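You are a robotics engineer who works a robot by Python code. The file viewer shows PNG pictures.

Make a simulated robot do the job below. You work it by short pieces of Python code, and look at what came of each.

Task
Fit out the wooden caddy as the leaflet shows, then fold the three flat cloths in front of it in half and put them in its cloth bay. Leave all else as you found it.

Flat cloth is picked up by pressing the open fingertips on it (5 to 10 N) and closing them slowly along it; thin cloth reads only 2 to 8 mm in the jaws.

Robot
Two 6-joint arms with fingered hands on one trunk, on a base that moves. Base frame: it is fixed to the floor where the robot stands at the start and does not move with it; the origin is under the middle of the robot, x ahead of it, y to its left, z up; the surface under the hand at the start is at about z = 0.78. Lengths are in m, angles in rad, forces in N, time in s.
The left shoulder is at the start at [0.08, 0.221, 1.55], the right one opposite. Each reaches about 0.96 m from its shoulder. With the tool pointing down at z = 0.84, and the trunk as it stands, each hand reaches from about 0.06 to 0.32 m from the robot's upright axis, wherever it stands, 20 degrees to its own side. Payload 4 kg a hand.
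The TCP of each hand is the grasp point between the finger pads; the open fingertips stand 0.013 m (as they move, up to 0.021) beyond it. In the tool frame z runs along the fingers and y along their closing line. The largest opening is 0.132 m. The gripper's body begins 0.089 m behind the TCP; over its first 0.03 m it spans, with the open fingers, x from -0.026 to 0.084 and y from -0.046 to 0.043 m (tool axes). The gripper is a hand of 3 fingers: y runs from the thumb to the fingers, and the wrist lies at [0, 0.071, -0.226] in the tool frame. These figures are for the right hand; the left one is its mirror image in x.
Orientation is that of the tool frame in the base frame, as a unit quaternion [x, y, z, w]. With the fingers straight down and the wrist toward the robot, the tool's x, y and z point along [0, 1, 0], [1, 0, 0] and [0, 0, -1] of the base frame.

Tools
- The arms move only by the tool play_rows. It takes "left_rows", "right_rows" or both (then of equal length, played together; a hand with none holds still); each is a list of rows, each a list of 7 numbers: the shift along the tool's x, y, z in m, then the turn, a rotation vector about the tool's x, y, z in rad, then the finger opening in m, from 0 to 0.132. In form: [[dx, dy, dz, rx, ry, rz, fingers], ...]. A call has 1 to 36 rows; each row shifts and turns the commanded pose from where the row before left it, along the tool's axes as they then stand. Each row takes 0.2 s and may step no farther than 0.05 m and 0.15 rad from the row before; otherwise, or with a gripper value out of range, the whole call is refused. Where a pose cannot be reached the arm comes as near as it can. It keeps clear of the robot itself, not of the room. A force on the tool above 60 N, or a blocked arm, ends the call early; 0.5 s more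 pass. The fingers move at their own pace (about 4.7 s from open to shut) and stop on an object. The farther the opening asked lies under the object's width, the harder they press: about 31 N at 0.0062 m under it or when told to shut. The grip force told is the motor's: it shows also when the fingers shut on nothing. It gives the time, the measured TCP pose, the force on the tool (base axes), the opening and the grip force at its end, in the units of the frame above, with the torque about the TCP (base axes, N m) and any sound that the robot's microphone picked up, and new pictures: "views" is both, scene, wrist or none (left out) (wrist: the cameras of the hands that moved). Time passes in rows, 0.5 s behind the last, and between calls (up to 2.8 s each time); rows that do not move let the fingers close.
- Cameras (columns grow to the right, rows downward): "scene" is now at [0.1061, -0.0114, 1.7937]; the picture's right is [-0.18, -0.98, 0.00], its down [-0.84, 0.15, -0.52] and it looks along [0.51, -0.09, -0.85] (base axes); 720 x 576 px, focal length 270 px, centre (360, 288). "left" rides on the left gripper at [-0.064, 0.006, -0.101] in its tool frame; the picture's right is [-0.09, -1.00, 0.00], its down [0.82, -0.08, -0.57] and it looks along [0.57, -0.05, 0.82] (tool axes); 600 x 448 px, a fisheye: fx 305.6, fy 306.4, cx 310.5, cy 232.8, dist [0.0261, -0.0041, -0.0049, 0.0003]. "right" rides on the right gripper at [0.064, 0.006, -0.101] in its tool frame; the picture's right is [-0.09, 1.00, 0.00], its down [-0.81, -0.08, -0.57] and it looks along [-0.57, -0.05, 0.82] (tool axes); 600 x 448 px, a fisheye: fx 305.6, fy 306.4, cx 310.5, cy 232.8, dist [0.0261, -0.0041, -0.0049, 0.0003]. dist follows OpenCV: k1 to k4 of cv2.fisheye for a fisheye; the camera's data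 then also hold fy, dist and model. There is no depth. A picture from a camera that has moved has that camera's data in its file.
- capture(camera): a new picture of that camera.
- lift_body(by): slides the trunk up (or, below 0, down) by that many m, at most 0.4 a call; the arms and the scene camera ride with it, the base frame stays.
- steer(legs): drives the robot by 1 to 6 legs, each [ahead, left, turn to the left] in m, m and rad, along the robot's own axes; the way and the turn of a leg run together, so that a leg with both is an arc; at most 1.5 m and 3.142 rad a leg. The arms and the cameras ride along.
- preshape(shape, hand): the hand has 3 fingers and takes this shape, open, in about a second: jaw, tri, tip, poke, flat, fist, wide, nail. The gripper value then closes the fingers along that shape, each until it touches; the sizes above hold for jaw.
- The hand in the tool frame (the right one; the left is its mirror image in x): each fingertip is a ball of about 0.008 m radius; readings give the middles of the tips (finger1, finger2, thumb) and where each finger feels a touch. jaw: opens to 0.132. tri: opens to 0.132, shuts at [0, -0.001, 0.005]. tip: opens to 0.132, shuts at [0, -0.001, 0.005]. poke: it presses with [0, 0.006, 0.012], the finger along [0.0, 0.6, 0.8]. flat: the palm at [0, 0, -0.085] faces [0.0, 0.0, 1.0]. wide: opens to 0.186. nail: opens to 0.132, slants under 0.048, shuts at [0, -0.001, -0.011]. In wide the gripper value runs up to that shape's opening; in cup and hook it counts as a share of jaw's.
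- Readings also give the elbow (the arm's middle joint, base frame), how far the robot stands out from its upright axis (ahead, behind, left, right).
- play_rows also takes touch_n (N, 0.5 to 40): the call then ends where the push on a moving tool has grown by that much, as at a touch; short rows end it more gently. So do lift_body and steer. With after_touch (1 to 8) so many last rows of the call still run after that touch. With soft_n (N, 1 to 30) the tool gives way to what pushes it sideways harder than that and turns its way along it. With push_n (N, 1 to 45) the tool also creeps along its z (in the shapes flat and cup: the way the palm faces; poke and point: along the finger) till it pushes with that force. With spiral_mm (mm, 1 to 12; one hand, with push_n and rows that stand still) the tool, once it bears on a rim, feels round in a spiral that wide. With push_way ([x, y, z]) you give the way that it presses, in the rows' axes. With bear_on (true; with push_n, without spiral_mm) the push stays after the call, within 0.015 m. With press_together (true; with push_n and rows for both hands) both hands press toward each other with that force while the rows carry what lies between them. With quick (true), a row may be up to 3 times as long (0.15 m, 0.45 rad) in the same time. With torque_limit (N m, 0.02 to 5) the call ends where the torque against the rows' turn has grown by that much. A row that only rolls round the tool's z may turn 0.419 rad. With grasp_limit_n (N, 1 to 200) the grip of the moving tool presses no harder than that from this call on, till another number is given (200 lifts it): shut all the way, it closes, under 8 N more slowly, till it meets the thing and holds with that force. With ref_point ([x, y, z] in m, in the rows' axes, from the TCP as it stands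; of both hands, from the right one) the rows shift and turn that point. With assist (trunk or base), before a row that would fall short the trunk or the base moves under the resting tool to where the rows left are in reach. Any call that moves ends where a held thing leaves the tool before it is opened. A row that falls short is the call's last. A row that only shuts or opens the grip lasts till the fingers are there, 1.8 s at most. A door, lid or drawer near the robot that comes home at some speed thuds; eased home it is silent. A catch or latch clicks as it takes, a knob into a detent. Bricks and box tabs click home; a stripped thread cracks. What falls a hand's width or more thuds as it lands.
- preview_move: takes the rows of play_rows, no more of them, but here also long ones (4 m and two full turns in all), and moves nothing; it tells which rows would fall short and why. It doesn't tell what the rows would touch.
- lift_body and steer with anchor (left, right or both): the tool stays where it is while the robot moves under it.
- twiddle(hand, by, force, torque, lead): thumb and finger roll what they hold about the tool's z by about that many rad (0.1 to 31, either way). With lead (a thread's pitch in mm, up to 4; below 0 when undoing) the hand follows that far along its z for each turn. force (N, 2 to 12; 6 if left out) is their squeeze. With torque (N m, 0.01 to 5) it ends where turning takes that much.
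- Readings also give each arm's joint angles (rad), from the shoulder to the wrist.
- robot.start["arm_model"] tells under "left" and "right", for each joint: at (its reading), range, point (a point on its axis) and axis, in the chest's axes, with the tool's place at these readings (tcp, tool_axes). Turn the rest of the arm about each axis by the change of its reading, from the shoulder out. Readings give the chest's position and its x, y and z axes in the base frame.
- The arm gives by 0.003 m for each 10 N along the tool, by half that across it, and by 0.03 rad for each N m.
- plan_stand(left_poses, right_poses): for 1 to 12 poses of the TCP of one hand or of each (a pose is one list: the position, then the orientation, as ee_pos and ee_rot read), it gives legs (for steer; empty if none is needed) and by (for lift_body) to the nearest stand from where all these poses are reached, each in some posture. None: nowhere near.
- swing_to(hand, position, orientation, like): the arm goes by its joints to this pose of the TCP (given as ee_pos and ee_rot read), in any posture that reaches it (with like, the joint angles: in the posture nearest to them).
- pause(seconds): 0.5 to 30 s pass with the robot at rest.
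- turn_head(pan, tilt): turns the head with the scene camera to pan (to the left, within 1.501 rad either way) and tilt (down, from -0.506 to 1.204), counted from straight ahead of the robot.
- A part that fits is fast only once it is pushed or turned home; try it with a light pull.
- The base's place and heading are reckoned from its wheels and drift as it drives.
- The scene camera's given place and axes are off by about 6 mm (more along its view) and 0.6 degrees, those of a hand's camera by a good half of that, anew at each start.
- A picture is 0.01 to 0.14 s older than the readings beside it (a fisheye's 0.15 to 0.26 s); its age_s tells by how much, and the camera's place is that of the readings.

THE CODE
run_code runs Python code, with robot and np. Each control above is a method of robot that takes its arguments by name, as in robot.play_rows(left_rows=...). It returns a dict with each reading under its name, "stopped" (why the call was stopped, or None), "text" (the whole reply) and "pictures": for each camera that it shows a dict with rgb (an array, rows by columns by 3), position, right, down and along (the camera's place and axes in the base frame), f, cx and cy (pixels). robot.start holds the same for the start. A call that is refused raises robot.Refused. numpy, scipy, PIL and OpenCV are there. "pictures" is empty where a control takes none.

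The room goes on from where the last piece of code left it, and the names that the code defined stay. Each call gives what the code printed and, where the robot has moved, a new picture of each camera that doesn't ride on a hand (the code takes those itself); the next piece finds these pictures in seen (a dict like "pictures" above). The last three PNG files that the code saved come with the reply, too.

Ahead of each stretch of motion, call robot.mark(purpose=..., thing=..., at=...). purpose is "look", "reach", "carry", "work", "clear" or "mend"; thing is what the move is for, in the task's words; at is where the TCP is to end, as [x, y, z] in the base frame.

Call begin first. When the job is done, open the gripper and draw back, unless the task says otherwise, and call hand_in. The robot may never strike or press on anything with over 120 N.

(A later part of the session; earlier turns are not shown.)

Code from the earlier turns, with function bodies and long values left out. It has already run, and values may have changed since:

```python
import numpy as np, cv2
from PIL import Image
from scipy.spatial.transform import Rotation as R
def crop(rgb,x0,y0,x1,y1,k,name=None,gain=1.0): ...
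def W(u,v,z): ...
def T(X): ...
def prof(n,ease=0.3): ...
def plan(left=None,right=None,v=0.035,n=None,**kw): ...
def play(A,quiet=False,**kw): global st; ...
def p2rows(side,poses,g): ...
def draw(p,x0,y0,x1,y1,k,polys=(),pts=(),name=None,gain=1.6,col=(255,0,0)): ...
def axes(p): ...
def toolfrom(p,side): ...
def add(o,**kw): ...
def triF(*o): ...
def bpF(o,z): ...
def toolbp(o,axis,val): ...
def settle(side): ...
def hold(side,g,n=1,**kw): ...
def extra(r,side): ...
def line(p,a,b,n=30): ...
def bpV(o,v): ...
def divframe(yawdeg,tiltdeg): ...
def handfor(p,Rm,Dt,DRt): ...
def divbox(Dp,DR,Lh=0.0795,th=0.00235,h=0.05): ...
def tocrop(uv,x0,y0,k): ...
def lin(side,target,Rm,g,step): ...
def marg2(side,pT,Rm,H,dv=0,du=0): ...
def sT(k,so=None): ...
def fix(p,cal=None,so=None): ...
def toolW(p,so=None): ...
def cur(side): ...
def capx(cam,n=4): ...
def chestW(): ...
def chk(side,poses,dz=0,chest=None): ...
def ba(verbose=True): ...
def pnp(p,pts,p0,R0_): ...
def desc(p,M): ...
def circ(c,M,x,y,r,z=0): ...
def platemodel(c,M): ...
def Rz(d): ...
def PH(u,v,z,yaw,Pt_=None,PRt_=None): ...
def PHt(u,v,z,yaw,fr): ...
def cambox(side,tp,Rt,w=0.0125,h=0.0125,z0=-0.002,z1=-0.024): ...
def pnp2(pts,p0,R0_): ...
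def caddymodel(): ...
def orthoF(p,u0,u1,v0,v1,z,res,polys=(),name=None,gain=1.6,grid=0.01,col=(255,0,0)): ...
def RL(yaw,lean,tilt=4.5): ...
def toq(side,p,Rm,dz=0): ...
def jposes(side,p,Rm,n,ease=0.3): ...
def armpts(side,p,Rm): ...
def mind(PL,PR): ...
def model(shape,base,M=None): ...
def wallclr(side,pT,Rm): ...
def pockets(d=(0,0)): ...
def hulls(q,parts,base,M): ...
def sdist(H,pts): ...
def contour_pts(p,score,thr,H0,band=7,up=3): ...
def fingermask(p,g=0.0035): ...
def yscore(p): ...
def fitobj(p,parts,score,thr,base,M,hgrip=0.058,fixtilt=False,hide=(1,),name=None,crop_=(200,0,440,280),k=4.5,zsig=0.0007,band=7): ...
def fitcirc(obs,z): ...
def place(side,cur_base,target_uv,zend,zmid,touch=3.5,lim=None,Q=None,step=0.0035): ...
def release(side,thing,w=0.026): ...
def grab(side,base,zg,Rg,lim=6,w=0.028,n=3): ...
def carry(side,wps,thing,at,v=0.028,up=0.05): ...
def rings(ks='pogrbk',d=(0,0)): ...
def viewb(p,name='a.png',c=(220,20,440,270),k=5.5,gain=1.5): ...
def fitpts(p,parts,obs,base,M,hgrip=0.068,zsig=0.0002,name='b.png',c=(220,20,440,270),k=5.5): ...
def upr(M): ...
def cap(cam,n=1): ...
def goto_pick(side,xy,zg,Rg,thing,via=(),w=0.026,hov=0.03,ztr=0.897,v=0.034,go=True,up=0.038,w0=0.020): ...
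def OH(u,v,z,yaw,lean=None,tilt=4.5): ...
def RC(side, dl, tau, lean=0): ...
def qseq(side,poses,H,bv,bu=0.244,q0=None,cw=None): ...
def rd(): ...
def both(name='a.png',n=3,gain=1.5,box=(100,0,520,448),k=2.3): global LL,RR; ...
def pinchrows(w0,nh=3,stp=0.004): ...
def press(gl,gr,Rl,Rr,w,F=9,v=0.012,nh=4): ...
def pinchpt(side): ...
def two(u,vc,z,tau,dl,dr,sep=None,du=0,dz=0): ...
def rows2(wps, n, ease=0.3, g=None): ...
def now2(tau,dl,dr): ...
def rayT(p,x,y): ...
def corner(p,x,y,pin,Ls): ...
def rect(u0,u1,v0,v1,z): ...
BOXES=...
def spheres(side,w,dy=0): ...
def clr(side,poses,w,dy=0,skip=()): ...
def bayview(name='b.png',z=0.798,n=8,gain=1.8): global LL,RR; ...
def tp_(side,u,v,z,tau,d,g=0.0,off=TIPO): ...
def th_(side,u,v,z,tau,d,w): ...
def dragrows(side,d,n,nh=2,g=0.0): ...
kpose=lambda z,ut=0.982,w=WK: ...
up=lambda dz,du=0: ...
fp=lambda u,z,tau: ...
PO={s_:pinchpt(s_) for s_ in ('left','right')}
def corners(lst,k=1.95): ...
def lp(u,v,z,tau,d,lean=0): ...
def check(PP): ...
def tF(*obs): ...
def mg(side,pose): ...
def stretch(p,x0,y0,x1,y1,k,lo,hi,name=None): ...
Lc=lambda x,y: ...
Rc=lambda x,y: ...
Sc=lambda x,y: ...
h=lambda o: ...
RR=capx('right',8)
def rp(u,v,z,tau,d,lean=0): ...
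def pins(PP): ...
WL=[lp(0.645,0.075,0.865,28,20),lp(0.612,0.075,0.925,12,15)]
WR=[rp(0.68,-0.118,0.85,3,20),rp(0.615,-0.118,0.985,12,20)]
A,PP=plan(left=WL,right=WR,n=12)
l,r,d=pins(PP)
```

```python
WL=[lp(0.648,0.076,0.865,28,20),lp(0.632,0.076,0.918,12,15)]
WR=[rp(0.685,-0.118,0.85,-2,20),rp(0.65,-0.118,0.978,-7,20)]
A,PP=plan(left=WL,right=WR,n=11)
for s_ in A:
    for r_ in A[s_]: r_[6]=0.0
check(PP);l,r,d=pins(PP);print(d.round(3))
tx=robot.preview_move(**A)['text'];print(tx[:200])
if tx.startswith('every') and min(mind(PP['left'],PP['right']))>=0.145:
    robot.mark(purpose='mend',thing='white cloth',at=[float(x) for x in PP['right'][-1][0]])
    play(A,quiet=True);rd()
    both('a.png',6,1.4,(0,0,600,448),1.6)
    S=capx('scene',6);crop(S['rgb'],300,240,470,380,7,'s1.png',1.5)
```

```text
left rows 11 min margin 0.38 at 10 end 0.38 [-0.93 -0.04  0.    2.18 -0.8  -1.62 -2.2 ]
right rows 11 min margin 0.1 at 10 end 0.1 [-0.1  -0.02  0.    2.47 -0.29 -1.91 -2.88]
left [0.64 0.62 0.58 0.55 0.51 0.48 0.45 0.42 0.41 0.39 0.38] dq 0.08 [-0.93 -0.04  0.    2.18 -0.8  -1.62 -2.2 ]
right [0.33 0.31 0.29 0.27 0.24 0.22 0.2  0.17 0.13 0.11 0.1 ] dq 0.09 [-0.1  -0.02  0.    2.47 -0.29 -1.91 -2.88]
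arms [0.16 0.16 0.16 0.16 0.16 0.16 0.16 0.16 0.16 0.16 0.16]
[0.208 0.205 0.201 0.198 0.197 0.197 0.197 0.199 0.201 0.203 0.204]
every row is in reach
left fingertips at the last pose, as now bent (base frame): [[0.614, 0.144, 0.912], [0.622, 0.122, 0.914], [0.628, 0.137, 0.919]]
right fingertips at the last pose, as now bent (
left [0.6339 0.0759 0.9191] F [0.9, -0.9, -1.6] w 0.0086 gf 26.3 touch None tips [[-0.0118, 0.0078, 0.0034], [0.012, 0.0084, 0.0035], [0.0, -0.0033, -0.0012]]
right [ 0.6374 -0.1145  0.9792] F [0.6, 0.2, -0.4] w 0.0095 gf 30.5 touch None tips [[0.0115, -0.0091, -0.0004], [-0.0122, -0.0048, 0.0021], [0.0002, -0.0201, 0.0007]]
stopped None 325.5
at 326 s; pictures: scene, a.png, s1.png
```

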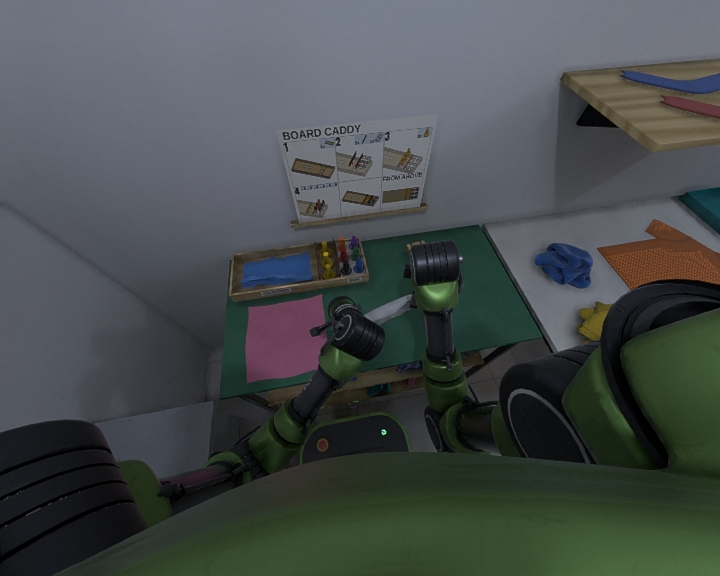

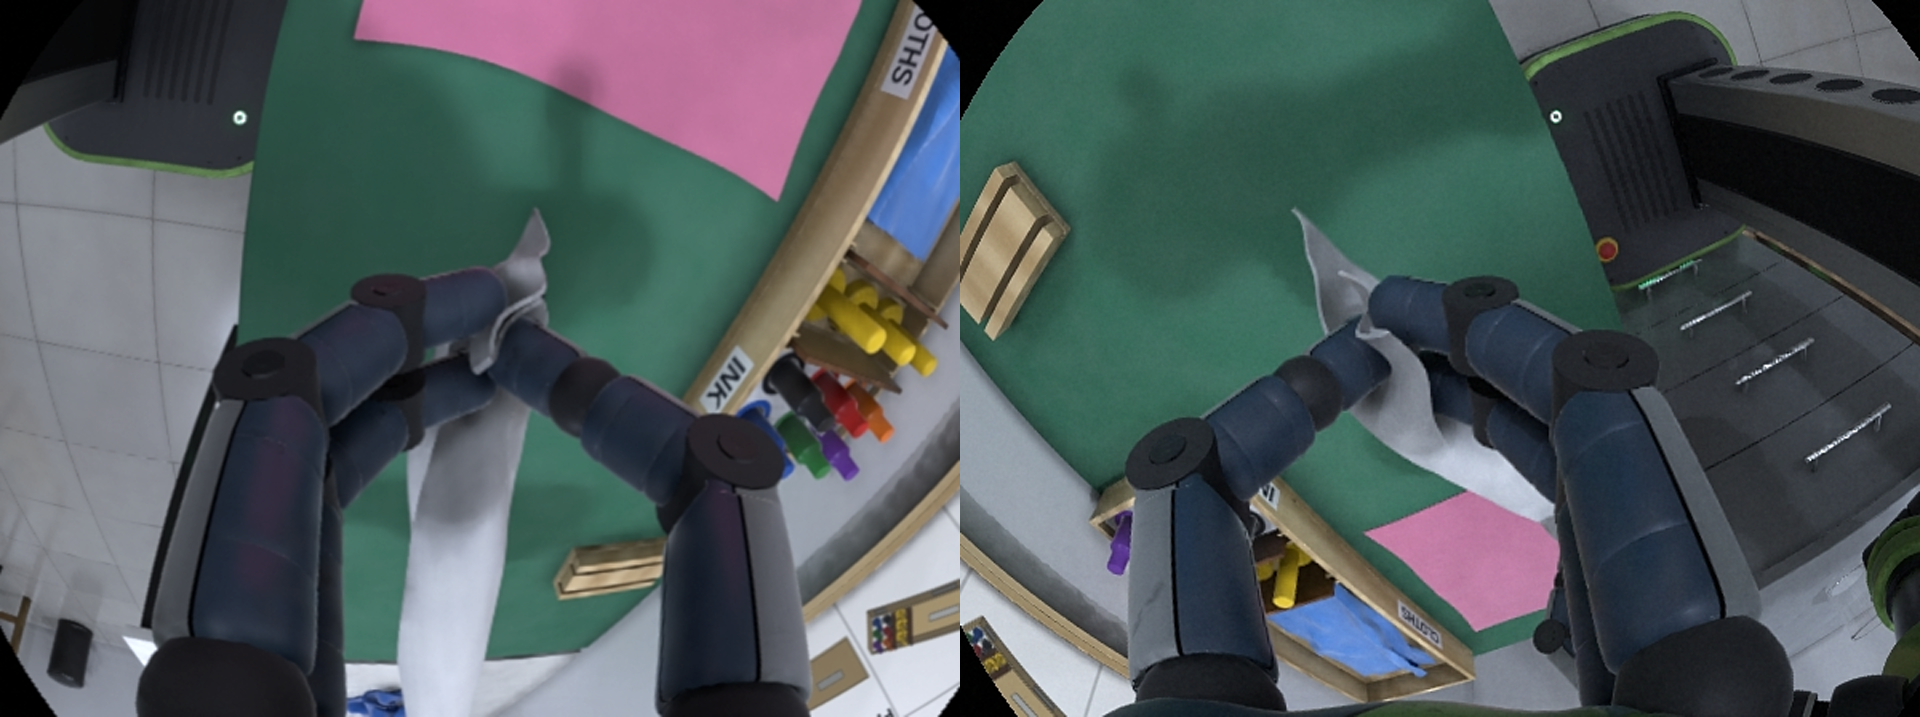

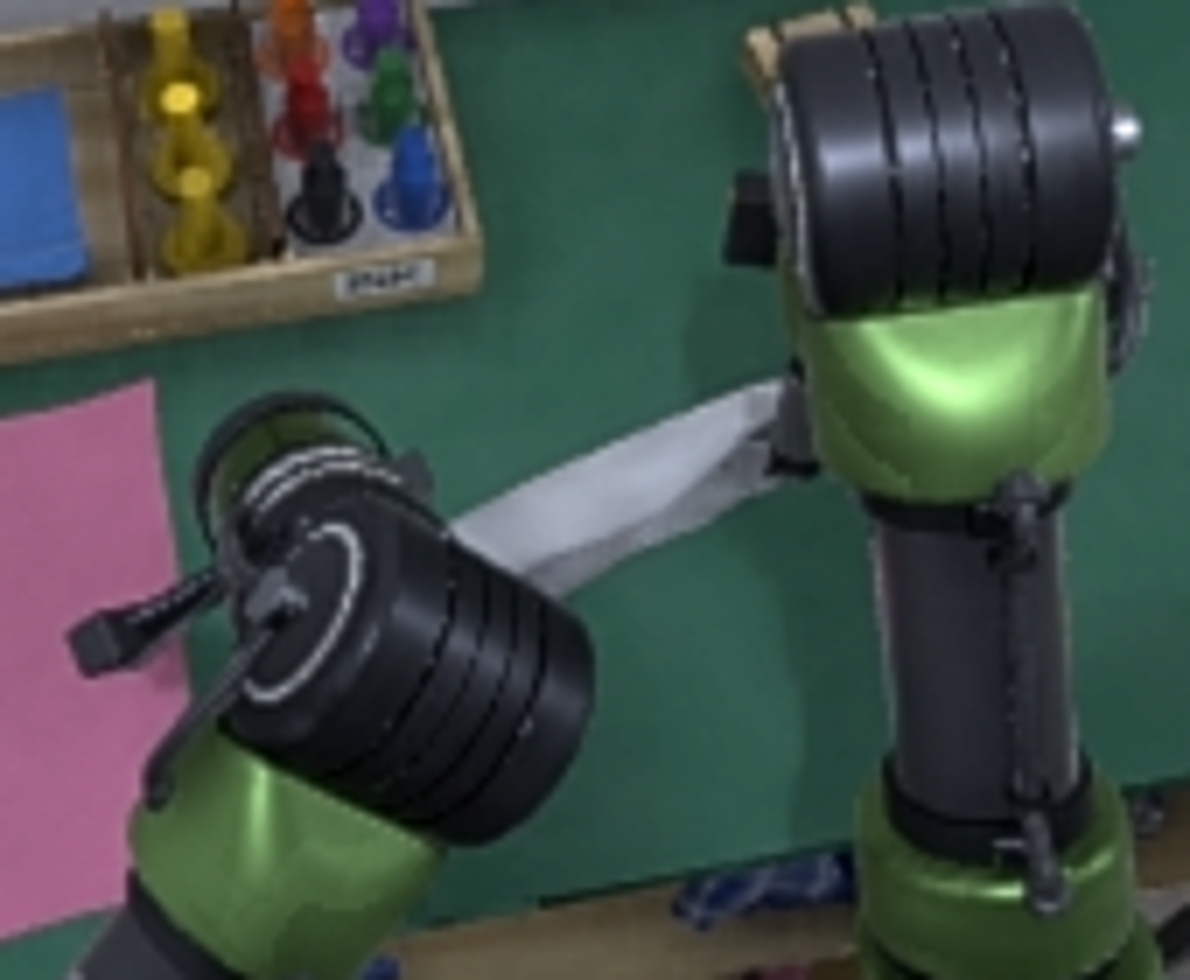

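```python
RR=capx('right',12);LL=capx('left',12)
crop(RR['rgb'],180,110,400,350,5,'r1.png',1.6)
crop(LL['rgb'],220,110,400,448,3.6,'l1.png',1.5)
pr_=T(cur('right')[0]+cur('right')[1]@PO['right']);pl_=T(cur('left')[0]+cur('left')[1]@PO['left']);print(pl_,pr_)
print(corner(RR,1293/1.6-600,208/1.6,pr_,[0.12,0.14,0.16,0.18,0.19]))
print(corner(LL,536/1.6,207/1.6,pl_,[0.09,0.1,0.11]))
```

```text
[0.63210373 0.07542098 0.91763363] [ 0.65061385 -0.11903159  0.9765122 ]
[[0.035, -0.032, -0.11], [0.041, -0.03, -0.131], [0.046, -0.028, -0.151], [0.052, -0.026, -0.17], [0.055, -0.025, -0.18]]
[[0.029, 0.015, -0.084], [0.033, 0.012, -0.094], [0.037, 0.01, -0.103]]
at 326 s; pictures: r1.png, l1.png
```

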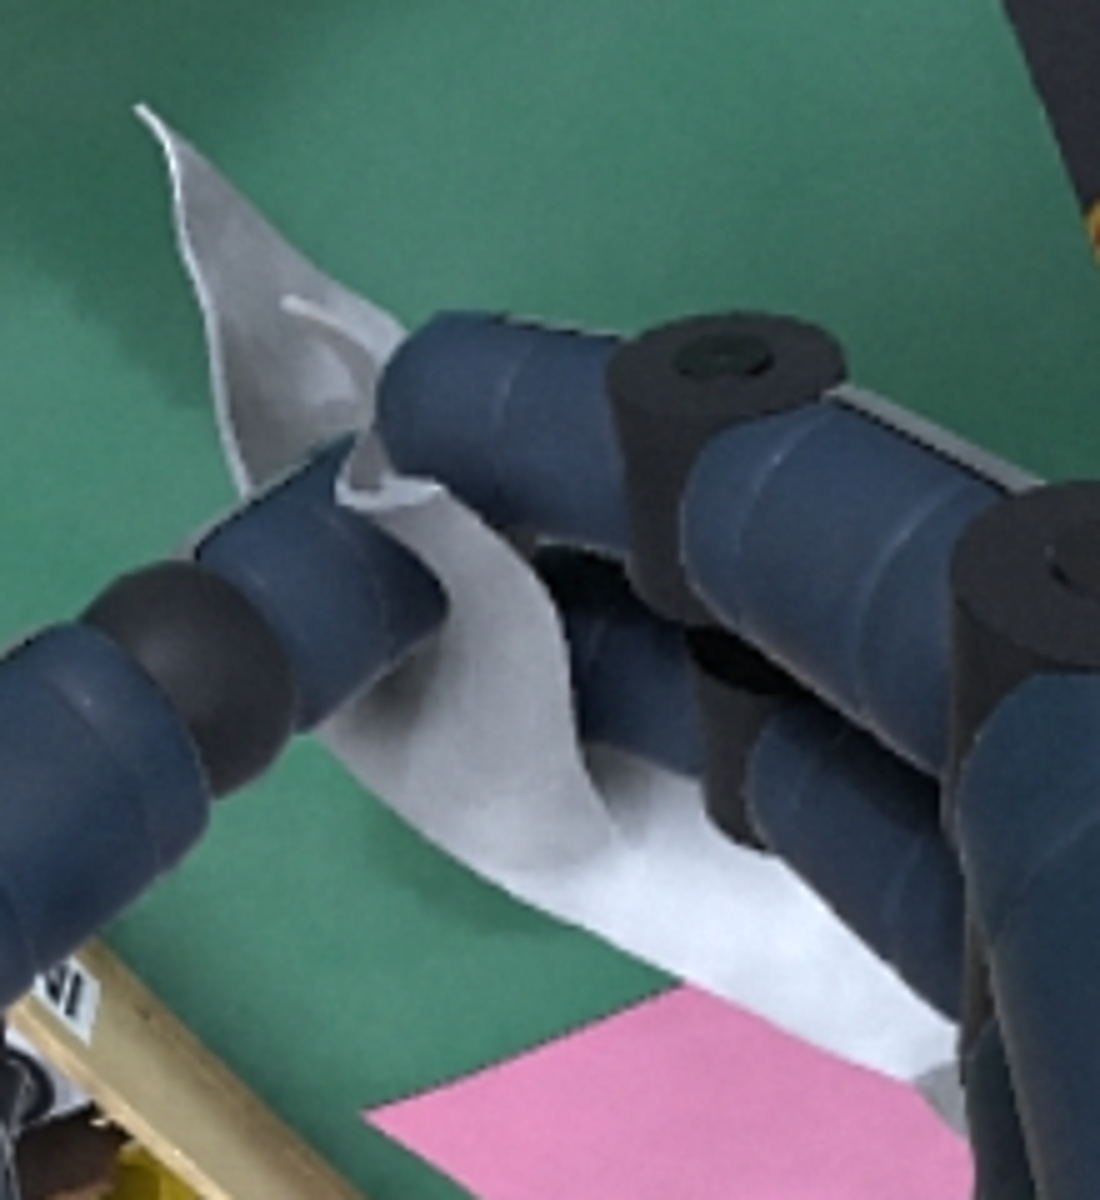

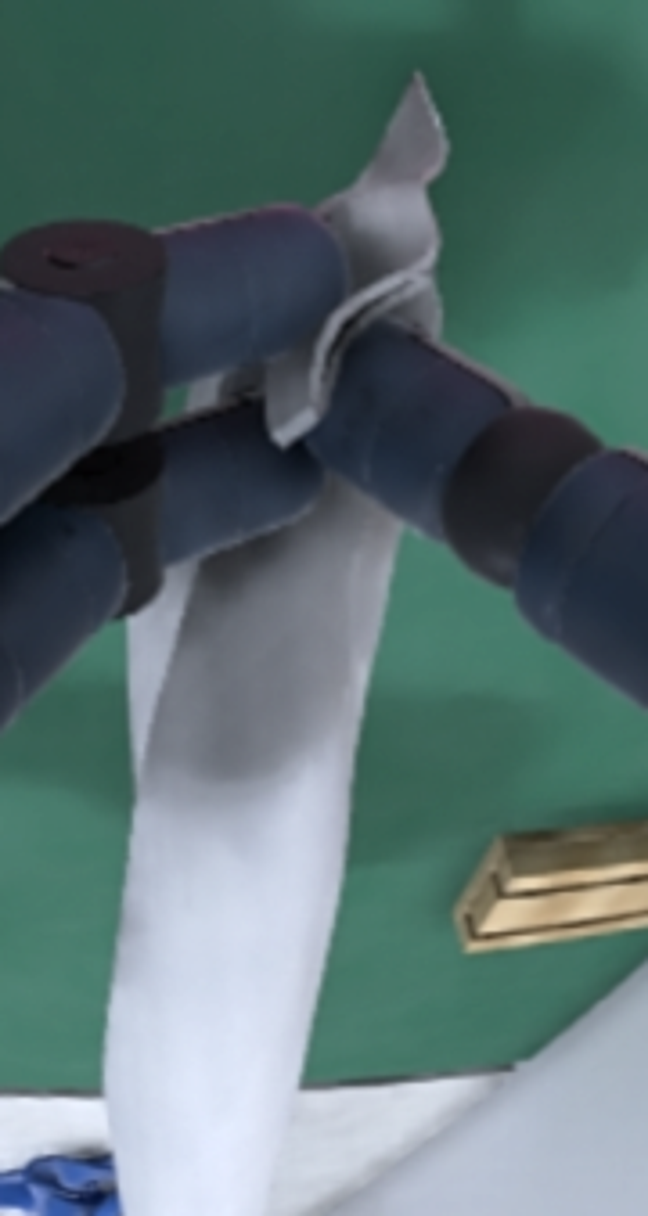

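```python
WR=[rp(0.618,-0.138,0.948,-9,26),rp(0.655,-0.146,0.922,-6,25),rp(0.742,-0.152,0.862,-2,23),rp(0.803,-0.152,0.799,-1,21)]
WL=[lp(0.612,0.055,0.905,12,12),lp(0.635,0.048,0.897,12,10),lp(0.70,0.038,0.888,12,8),lp(0.742,0.028,0.882,12,6)]
def plan2(WL,WR,n,ease=0.3,gl=0.0,gr=0.0,rnd=0.025):
    # both hands pass their waypoints together
    Ls=[cur('left')+(0,)]+WL;Rs=[cur('right')+(0,)]+WR
    c=np.r_[0,np.cumsum([max(max(np.linalg.norm(b[0]-a[0]),R.from_matrix(a[1].T@b[1]).magnitude()/3.6) for a,b in ((Ls[i],Ls[i+1]),(Rs[i],Rs[i+1]))) for i in range(len(WL))])]
    ts=prof(n,ease)*c[-1];A={};PP={}
    for s_,Ws,g in (('left',Ls,gl),('right',Rs,gr)):
        M0=Ws[0][1];Pm=np.array([np.r_[w[0],R.from_matrix(w[1]@M0.T).as_rotvec()] for w in Ws])
        f=lambda t:np.array([np.interp(t,c,Pm[:,k]) for k in range(6)])
        out=[]
        for t in ts:
            x=f(t)
            for i in range(1,len(c)-1):
                r=min(rnd,(c[i]-c[i-1])/2,(c[i+1]-c[i])/2)
                if abs(t-c[i])<r:
                    a=(t-c[i]+r)/(2*r);x=(1-a)**2*f(c[i]-r)+2*a*(1-a)*Pm[i]+a*a*f(c[i]+r)
            out.append((x[:3],R.from_rotvec(x[3:]).as_matrix()@M0))
        PP[s_]=out;A[s_+'_rows']=p2rows(s_,out,g)
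        for r_ in A[s_+'_rows']: r_[6]=g
    return A,PP
A,PP=plan2(WL,WR,17)
check(PP);l,r,d=pins(PP);print(d.round(3));print(r.round(3))
tx=robot.preview_move(**A)['text'];print(tx[:200])
print(BOXES.keys());print(clr('right',PP['right'],0.0),clr('left',PP['left'],0.0))
```

```text
left [0.38 0.39 0.39 0.4  0.42 0.45 0.48 0.51 0.53 0.56 0.58 0.6  0.62 0.64 0.65 0.66 0.67] dq 0.03 [-0.78  0.18  0.    1.81 -0.66 -1.34 -2.32]
right [0.1  0.09 0.09 0.1  0.13 0.18 0.2  0.2  0.21 0.21 0.21 0.22 0.22 0.23 0.23 0.23 0.23] dq 0.07 [ 0.02  0.07  0.    1.75 -0.25 -1.18 -2.77]
arms [0.16 0.16 0.15 0.15 0.15 0.15 0.15 0.15 0.15 0.15 0.15 0.15 0.15 0.15 0.15 0.15 0.15]
[0.203 0.202 0.2   0.198 0.197 0.196 0.195 0.195 0.195 0.195 0.196 0.197 0.199 0.202 0.204 0.206 0.207]
[[ 0.647 -0.121  0.973]
 [ 0.64  -0.125  0.967]
 [ 0.631 -0.131  0.959]
 [ 0.627 -0.137  0.948]
 [ 0.636 -0.142  0.936]
 [ 0.653 -0.145  0.924]
 [ 0.67  -0.147  0.911]
 [ 0.688 -0.148  0.899]
 [ 0.705 -0.149  0.887]
 [ 0.723 -0.151  0.875]
 [ 0.74  -0.152  0.862]
 [ 0.756 -0.152  0.848]
 [ 0.771 -0.152  0.832]
 [ 0.783 -0.152  0.82 ]
 [ 0.793 -0.152  0.81 ]
 [ 0.799 -0.152  0.803]
 [ 0.803 -0.152  0.799]]
every row is in reach
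left fingertips at the last pose, as now bent (base frame): [[0.729, 0.108, 0.877], [0.733, 0.084, 0.878], [0.742, 0.098, 0.884]]
right fingertips at the last pose, as now bent (
dict_keys(['front', 'back', 'left', 'div', 'pegs', 'bott', 'floor', 'table', 'wall', 'ledge', 'leaf'])
[('table', (0.0056, 16)), ('front', (0.1079, 16)), ('floor', (0.1079, 16))] [('table', (0.087, 16)), ('front', (0.0989, 16)), ('bott', (0.1017, 16))]
at 326 s; pictures: scene
```

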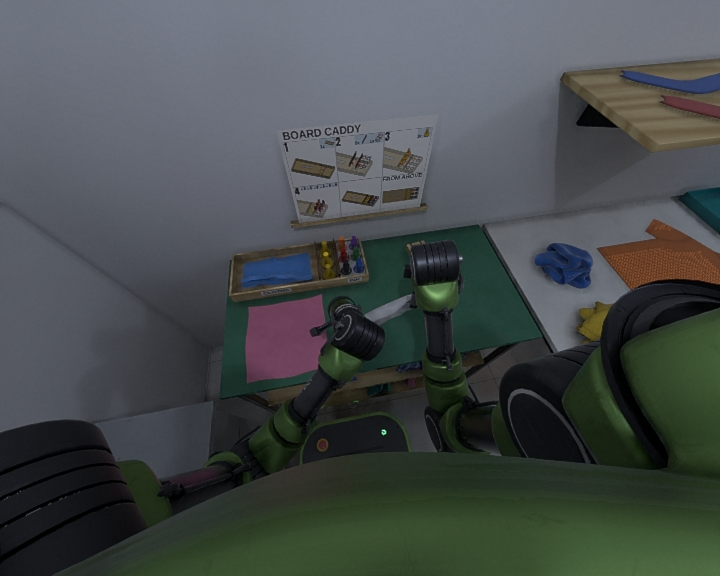

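```python
robot.mark(purpose='mend',thing='white cloth',at=[float(x) for x in PP['right'][-1][0]])
play(A,quiet=True);rd()
both('a.png',6,1.4,(0,0,600,448),1.6)
S=capx('scene',6);crop(S['rgb'],330,240,450,350,9,'s1.png',1.5)
Image.fromarray(orthoF(RR,0.60,0.90,-0.22,0.1,0.785,0.00028,gain=1.6,grid=0.02)).save('o.png')
```

```text
left [0.7437 0.0279 0.8833] F [0.4, -1.0, -1.6] w 0.0086 gf 26.4 touch None tips [[-0.0118, 0.0078, 0.0034], [0.012, 0.0084, 0.0035], [0.0, -0.0033, -0.0012]]
right [ 0.7889 -0.1473  0.8002] F [-0.1, 0.0, 0.7] w 0.0095 gf 30.8 touch None tips [[0.0115, -0.0091, -0.0004], [-0.0122, -0.0048, 0.0021], [0.0002, -0.0201, 0.0007]]
stopped None 330.0
at 332 s; pictures: scene, a.png, s1.png, o.png
```

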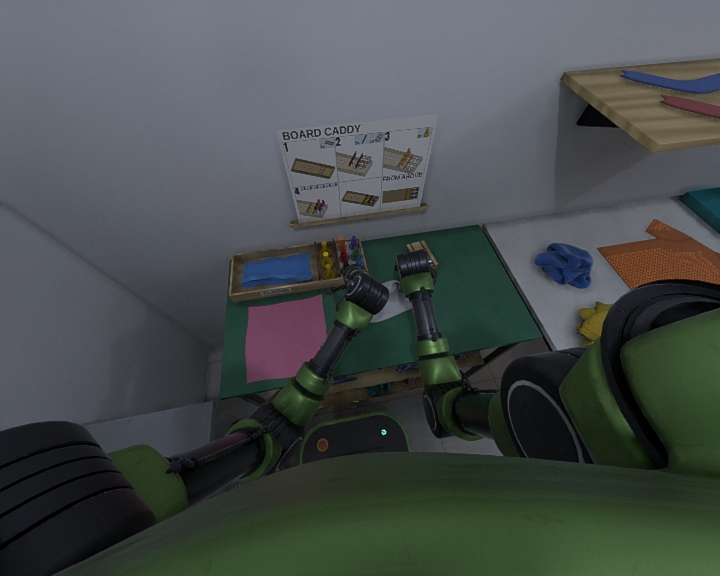

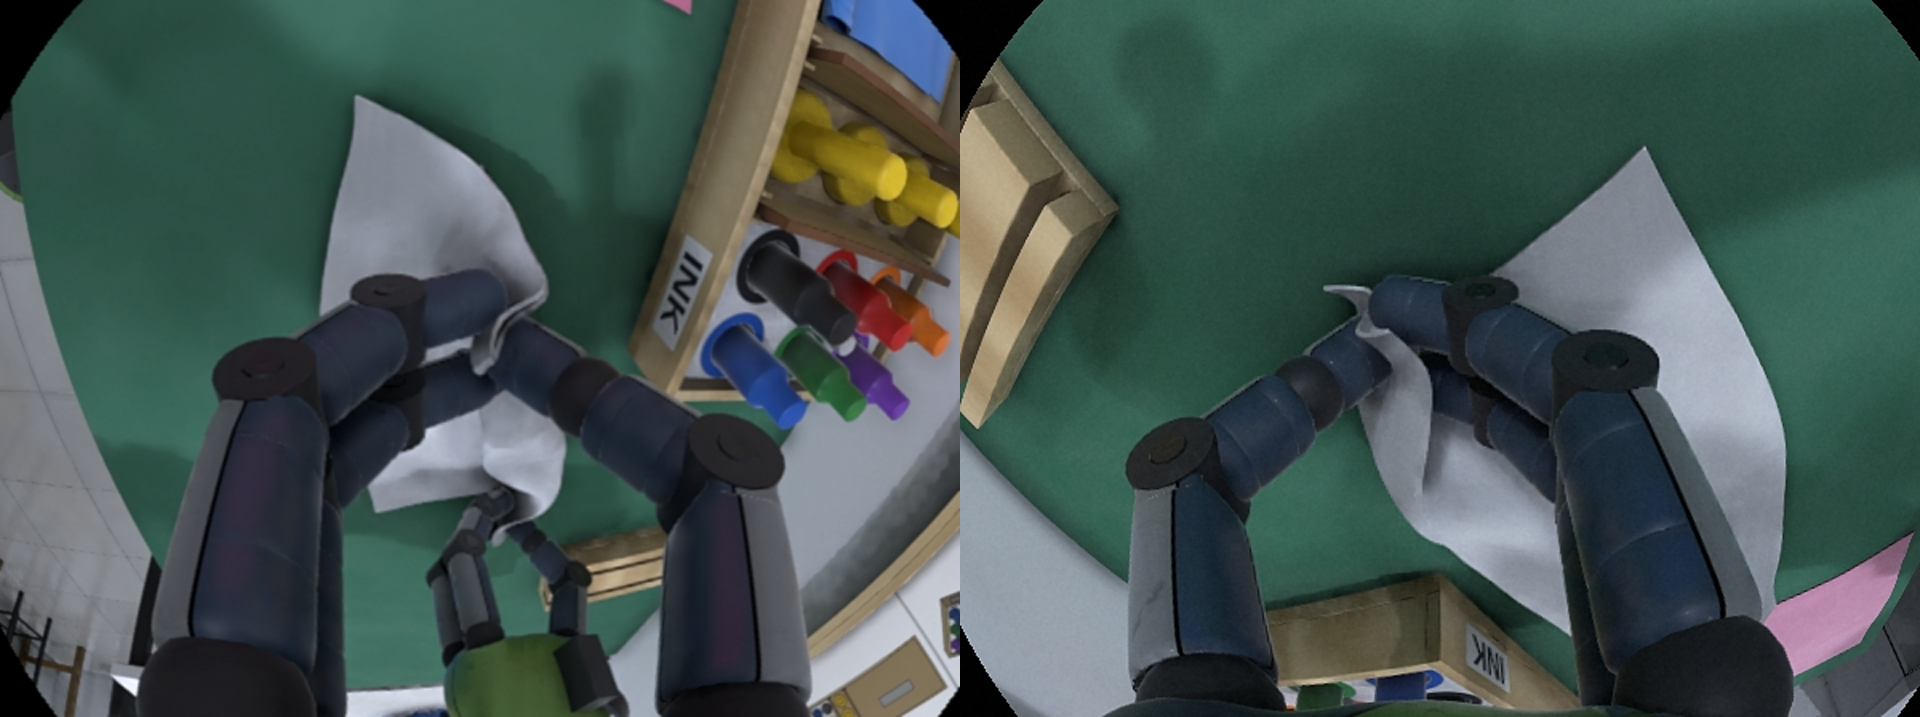

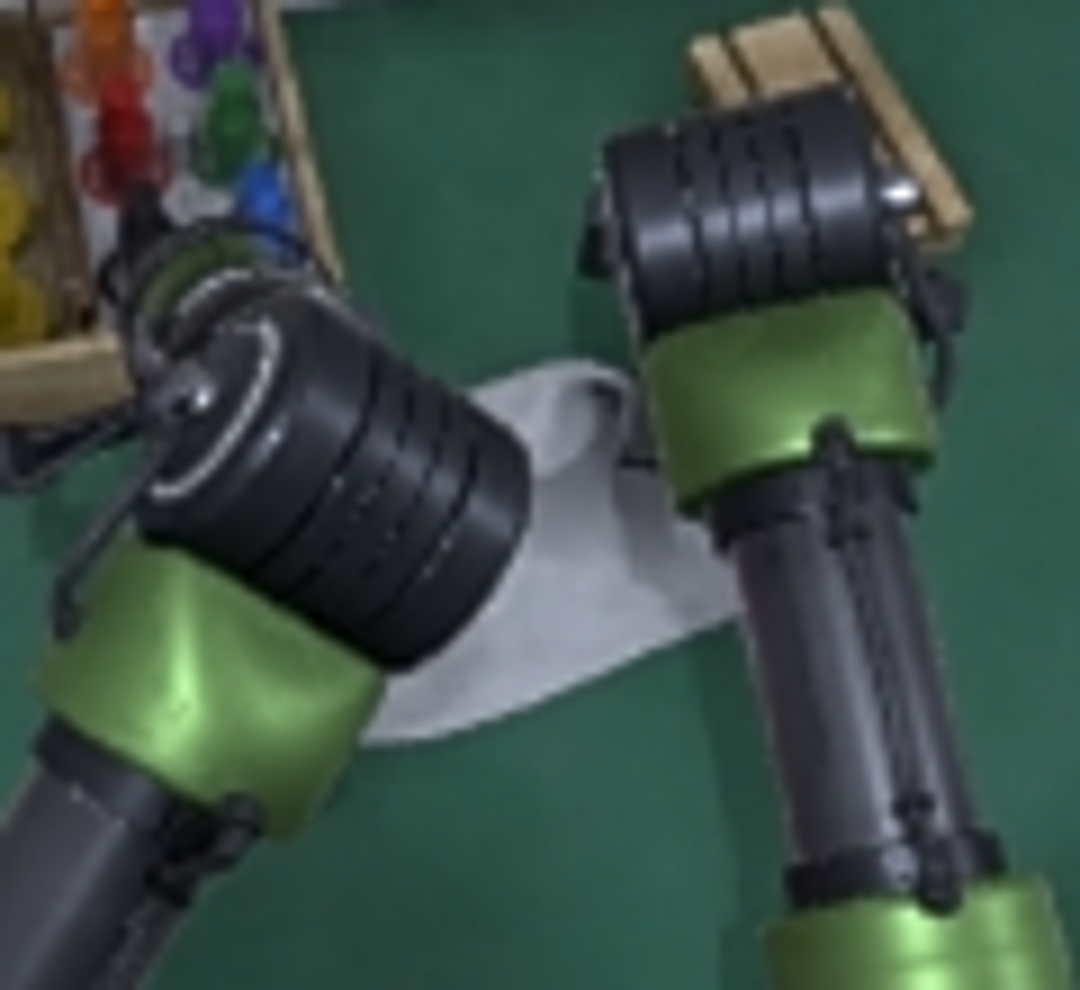

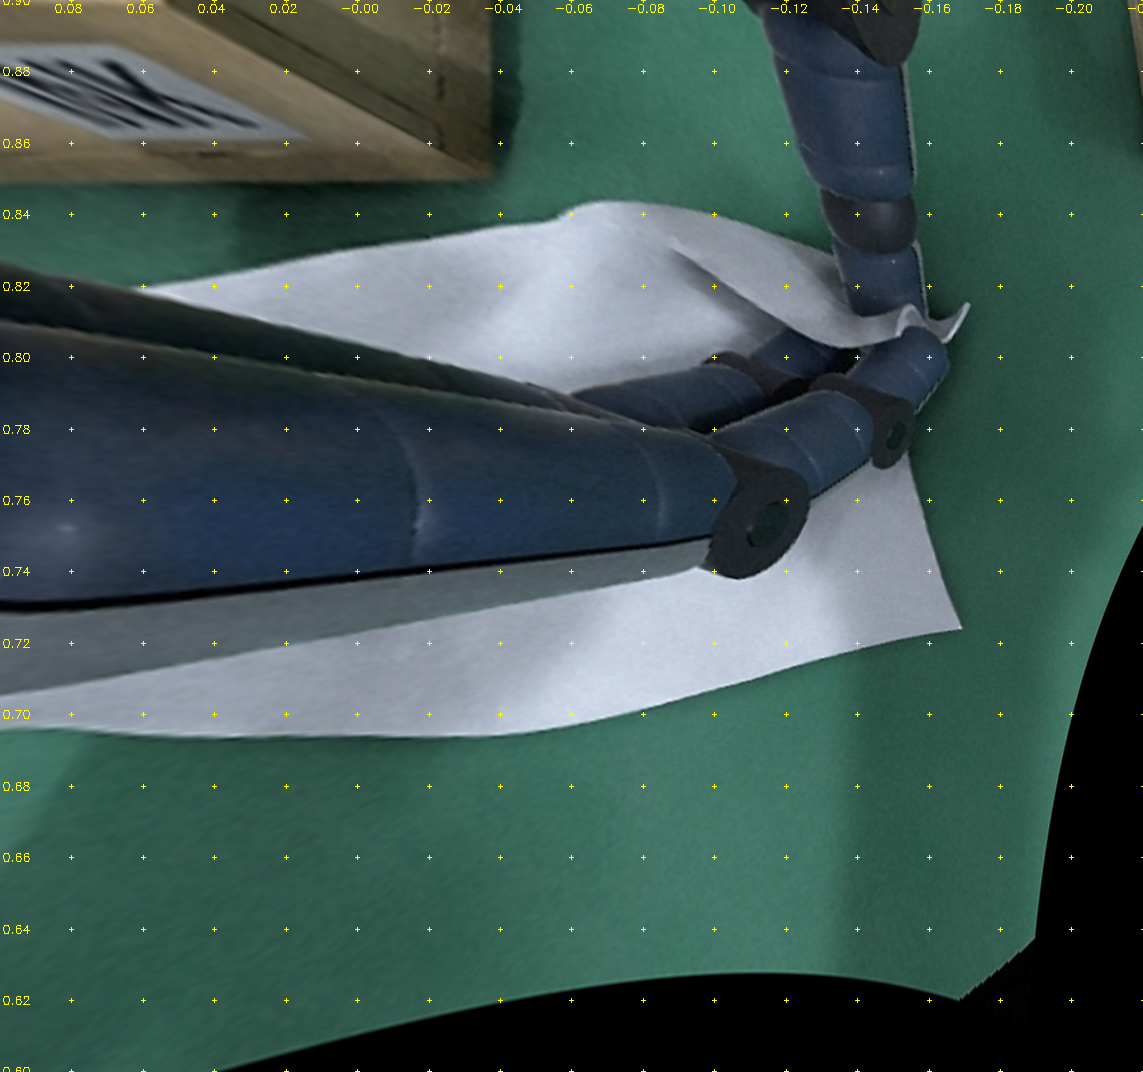

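```python
RR=capx('right',16);LL=capx('left',16)
crop(LL['rgb'],215,235,375,385,8,'l1.png',1.5)
crop(RR['rgb'],210,150,410,390,5.5,'r1.png',1.7)
Image.fromarray(orthoF(LL,0.62,0.88,-0.22,0.12,0.785,0.00028,gain=1.6,grid=0.02)).save('o.png')
```

```text
at 336 s; pictures: l1.png, r1.png, o.png
```

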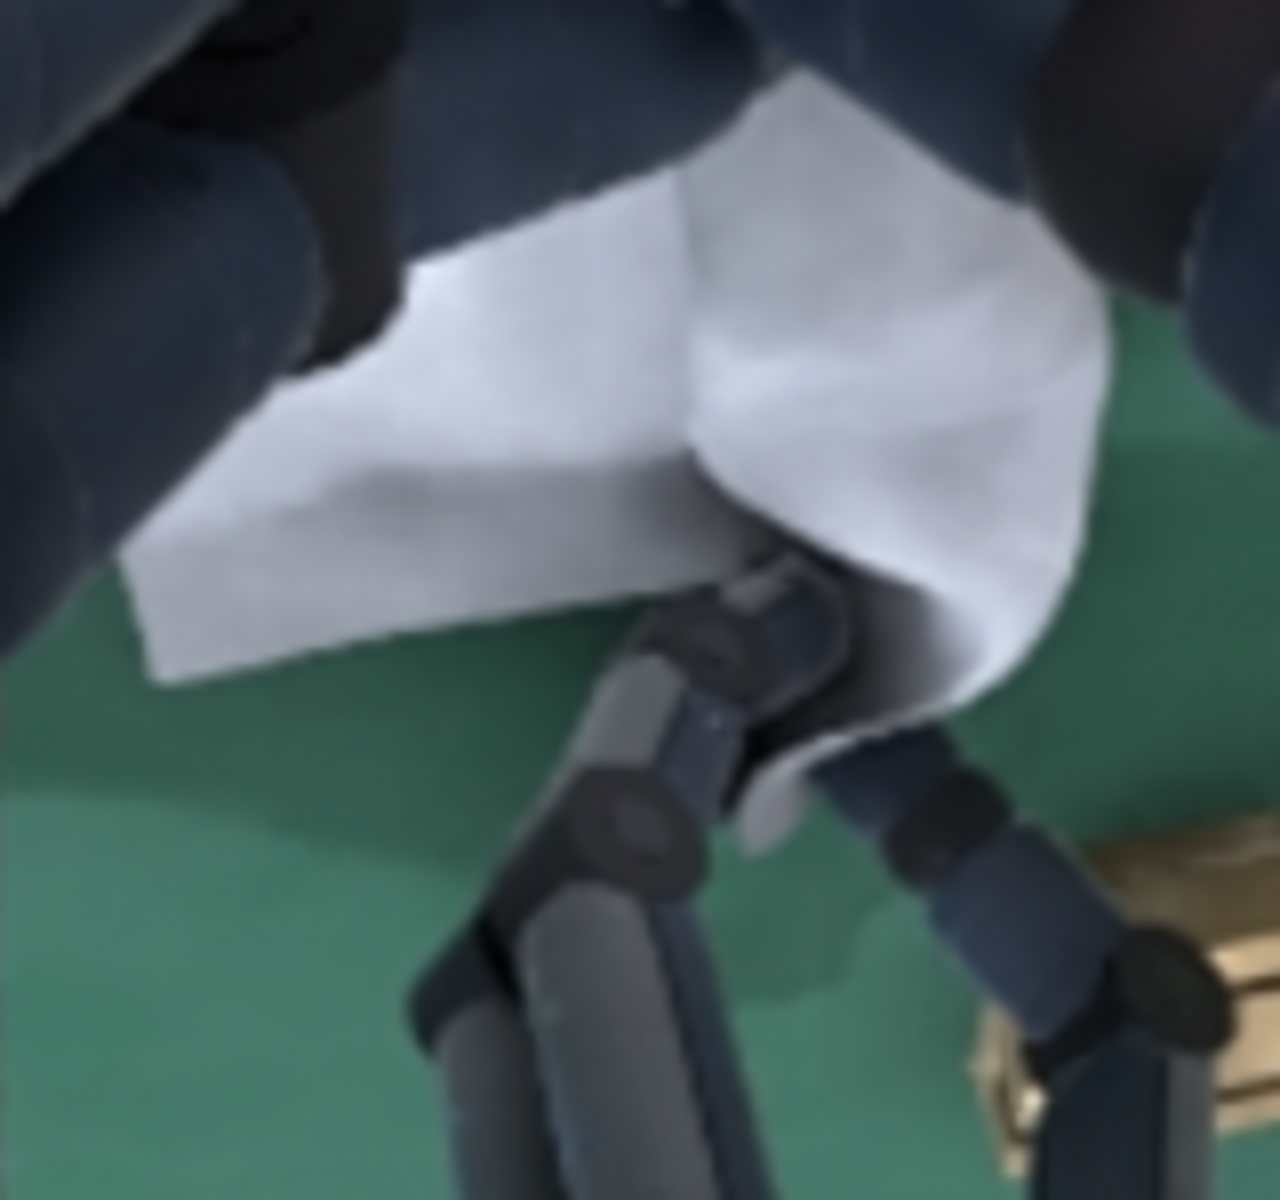

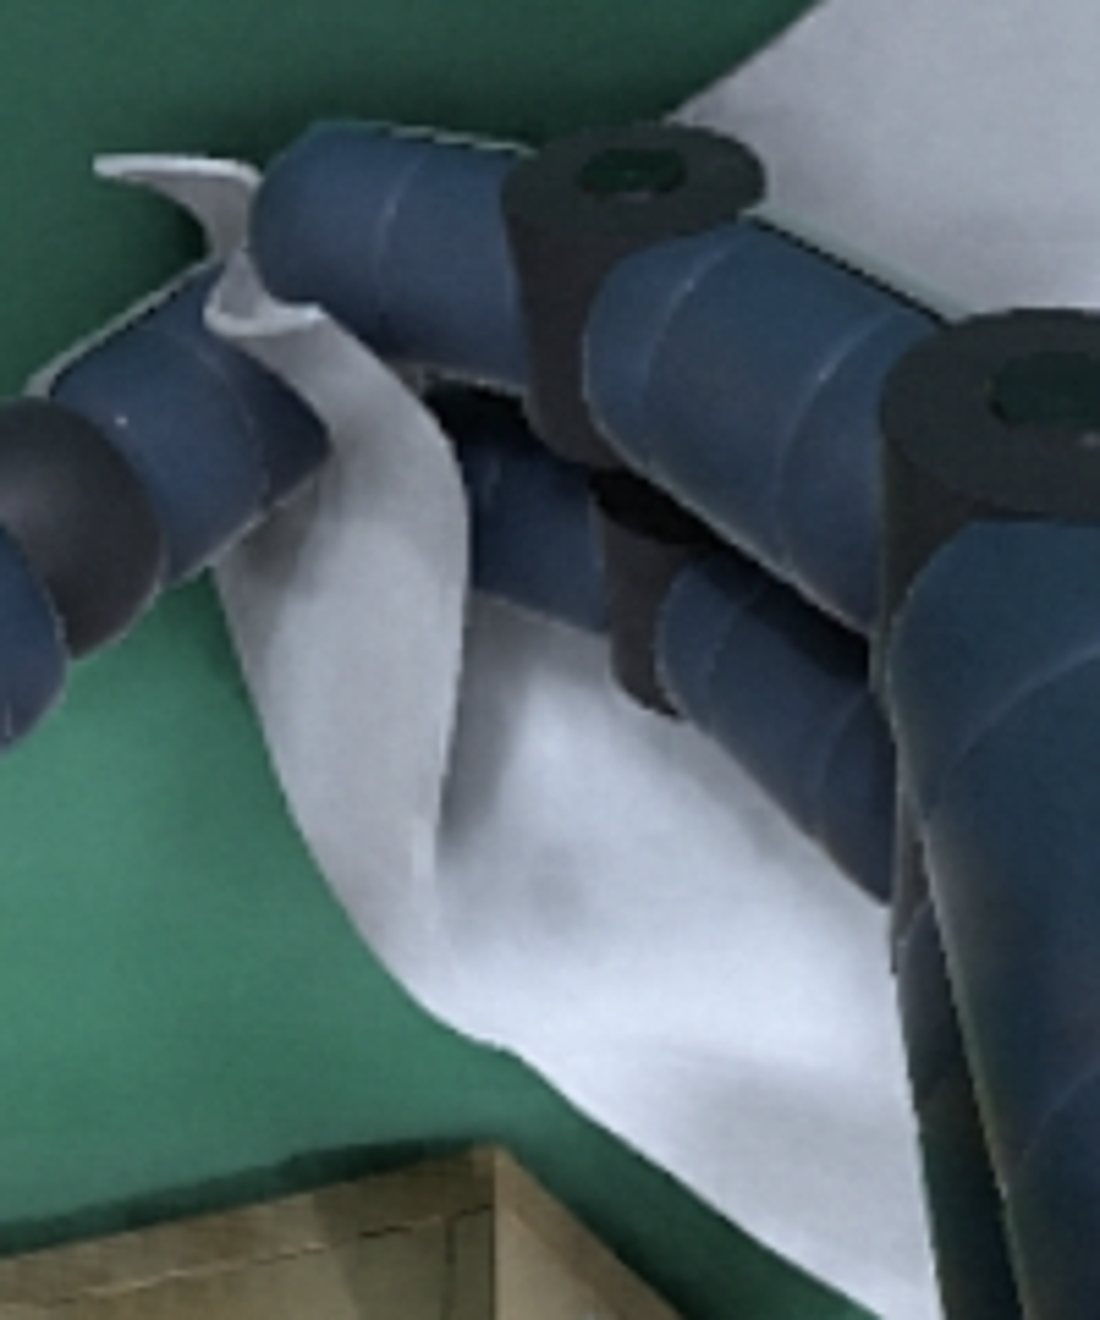

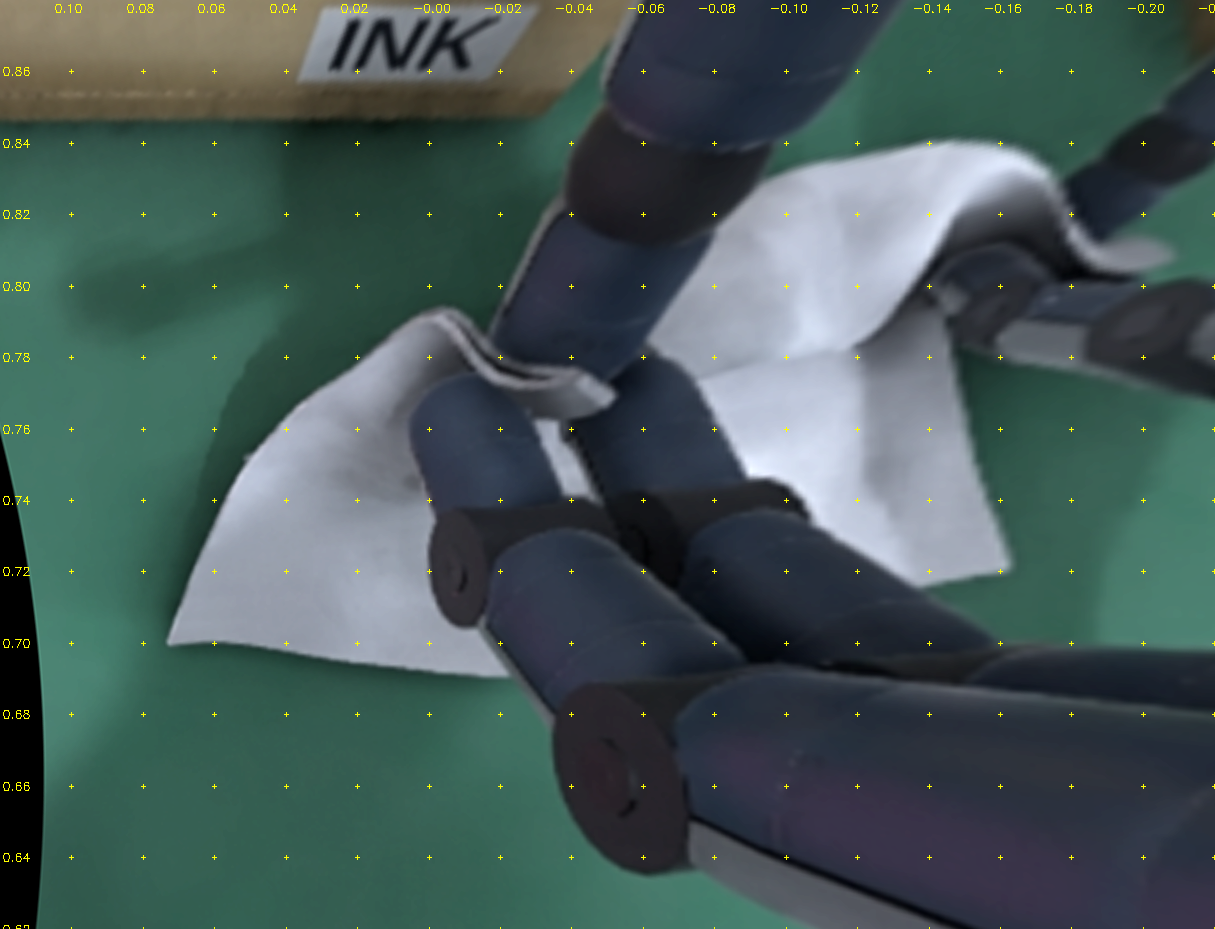

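```python
S=capx('scene',8)
a=orthoF(S,0.66,1.04,-0.34,0.12,0.7815,0.0005,gain=1.6,grid=0.02)
b=orthoF(RR,0.66,1.04,-0.34,0.12,0.7815,0.0005,gain=1.6,grid=0.02)
Image.fromarray(np.hstack([a,b])).save('o.png')
print(BOXES)
```

```text
{'front': (0.846, 0.857, -0.034, 0.434, 0.78, 0.827), 'back': (1.012, 1.022, -0.034, 0.434, 0.78, 0.827), 'left': (0.846, 1.022, 0.425, 0.434, 0.78, 0.827), 'div': (0.855, 1.014, 0.135, 0.141, 0.78, 0.846), 'pegs': (0.87, 1.0, 0.094, 0.112, 0.78, 0.863), 'bott': (0.87, 1.002, -0.017, 0.053, 0.78, 0.87), 'floor': (0.846, 1.022, -0.034, 0.434, 0.78, 0.794), 'table': (0.548, 1.05, -0.54, 0.46, 0.7, 0.7815), 'wall': (1.04, 1.2, -1, 1, 0.7, 2), 'ledge': (1.012, 1.05, -0.29, 0.205, 0.924, 0.942), 'leaf': (1.02, 1.05, -0.27, 0.19, 0.94, 1.25)}
at 339 s; pictures: o.png
```

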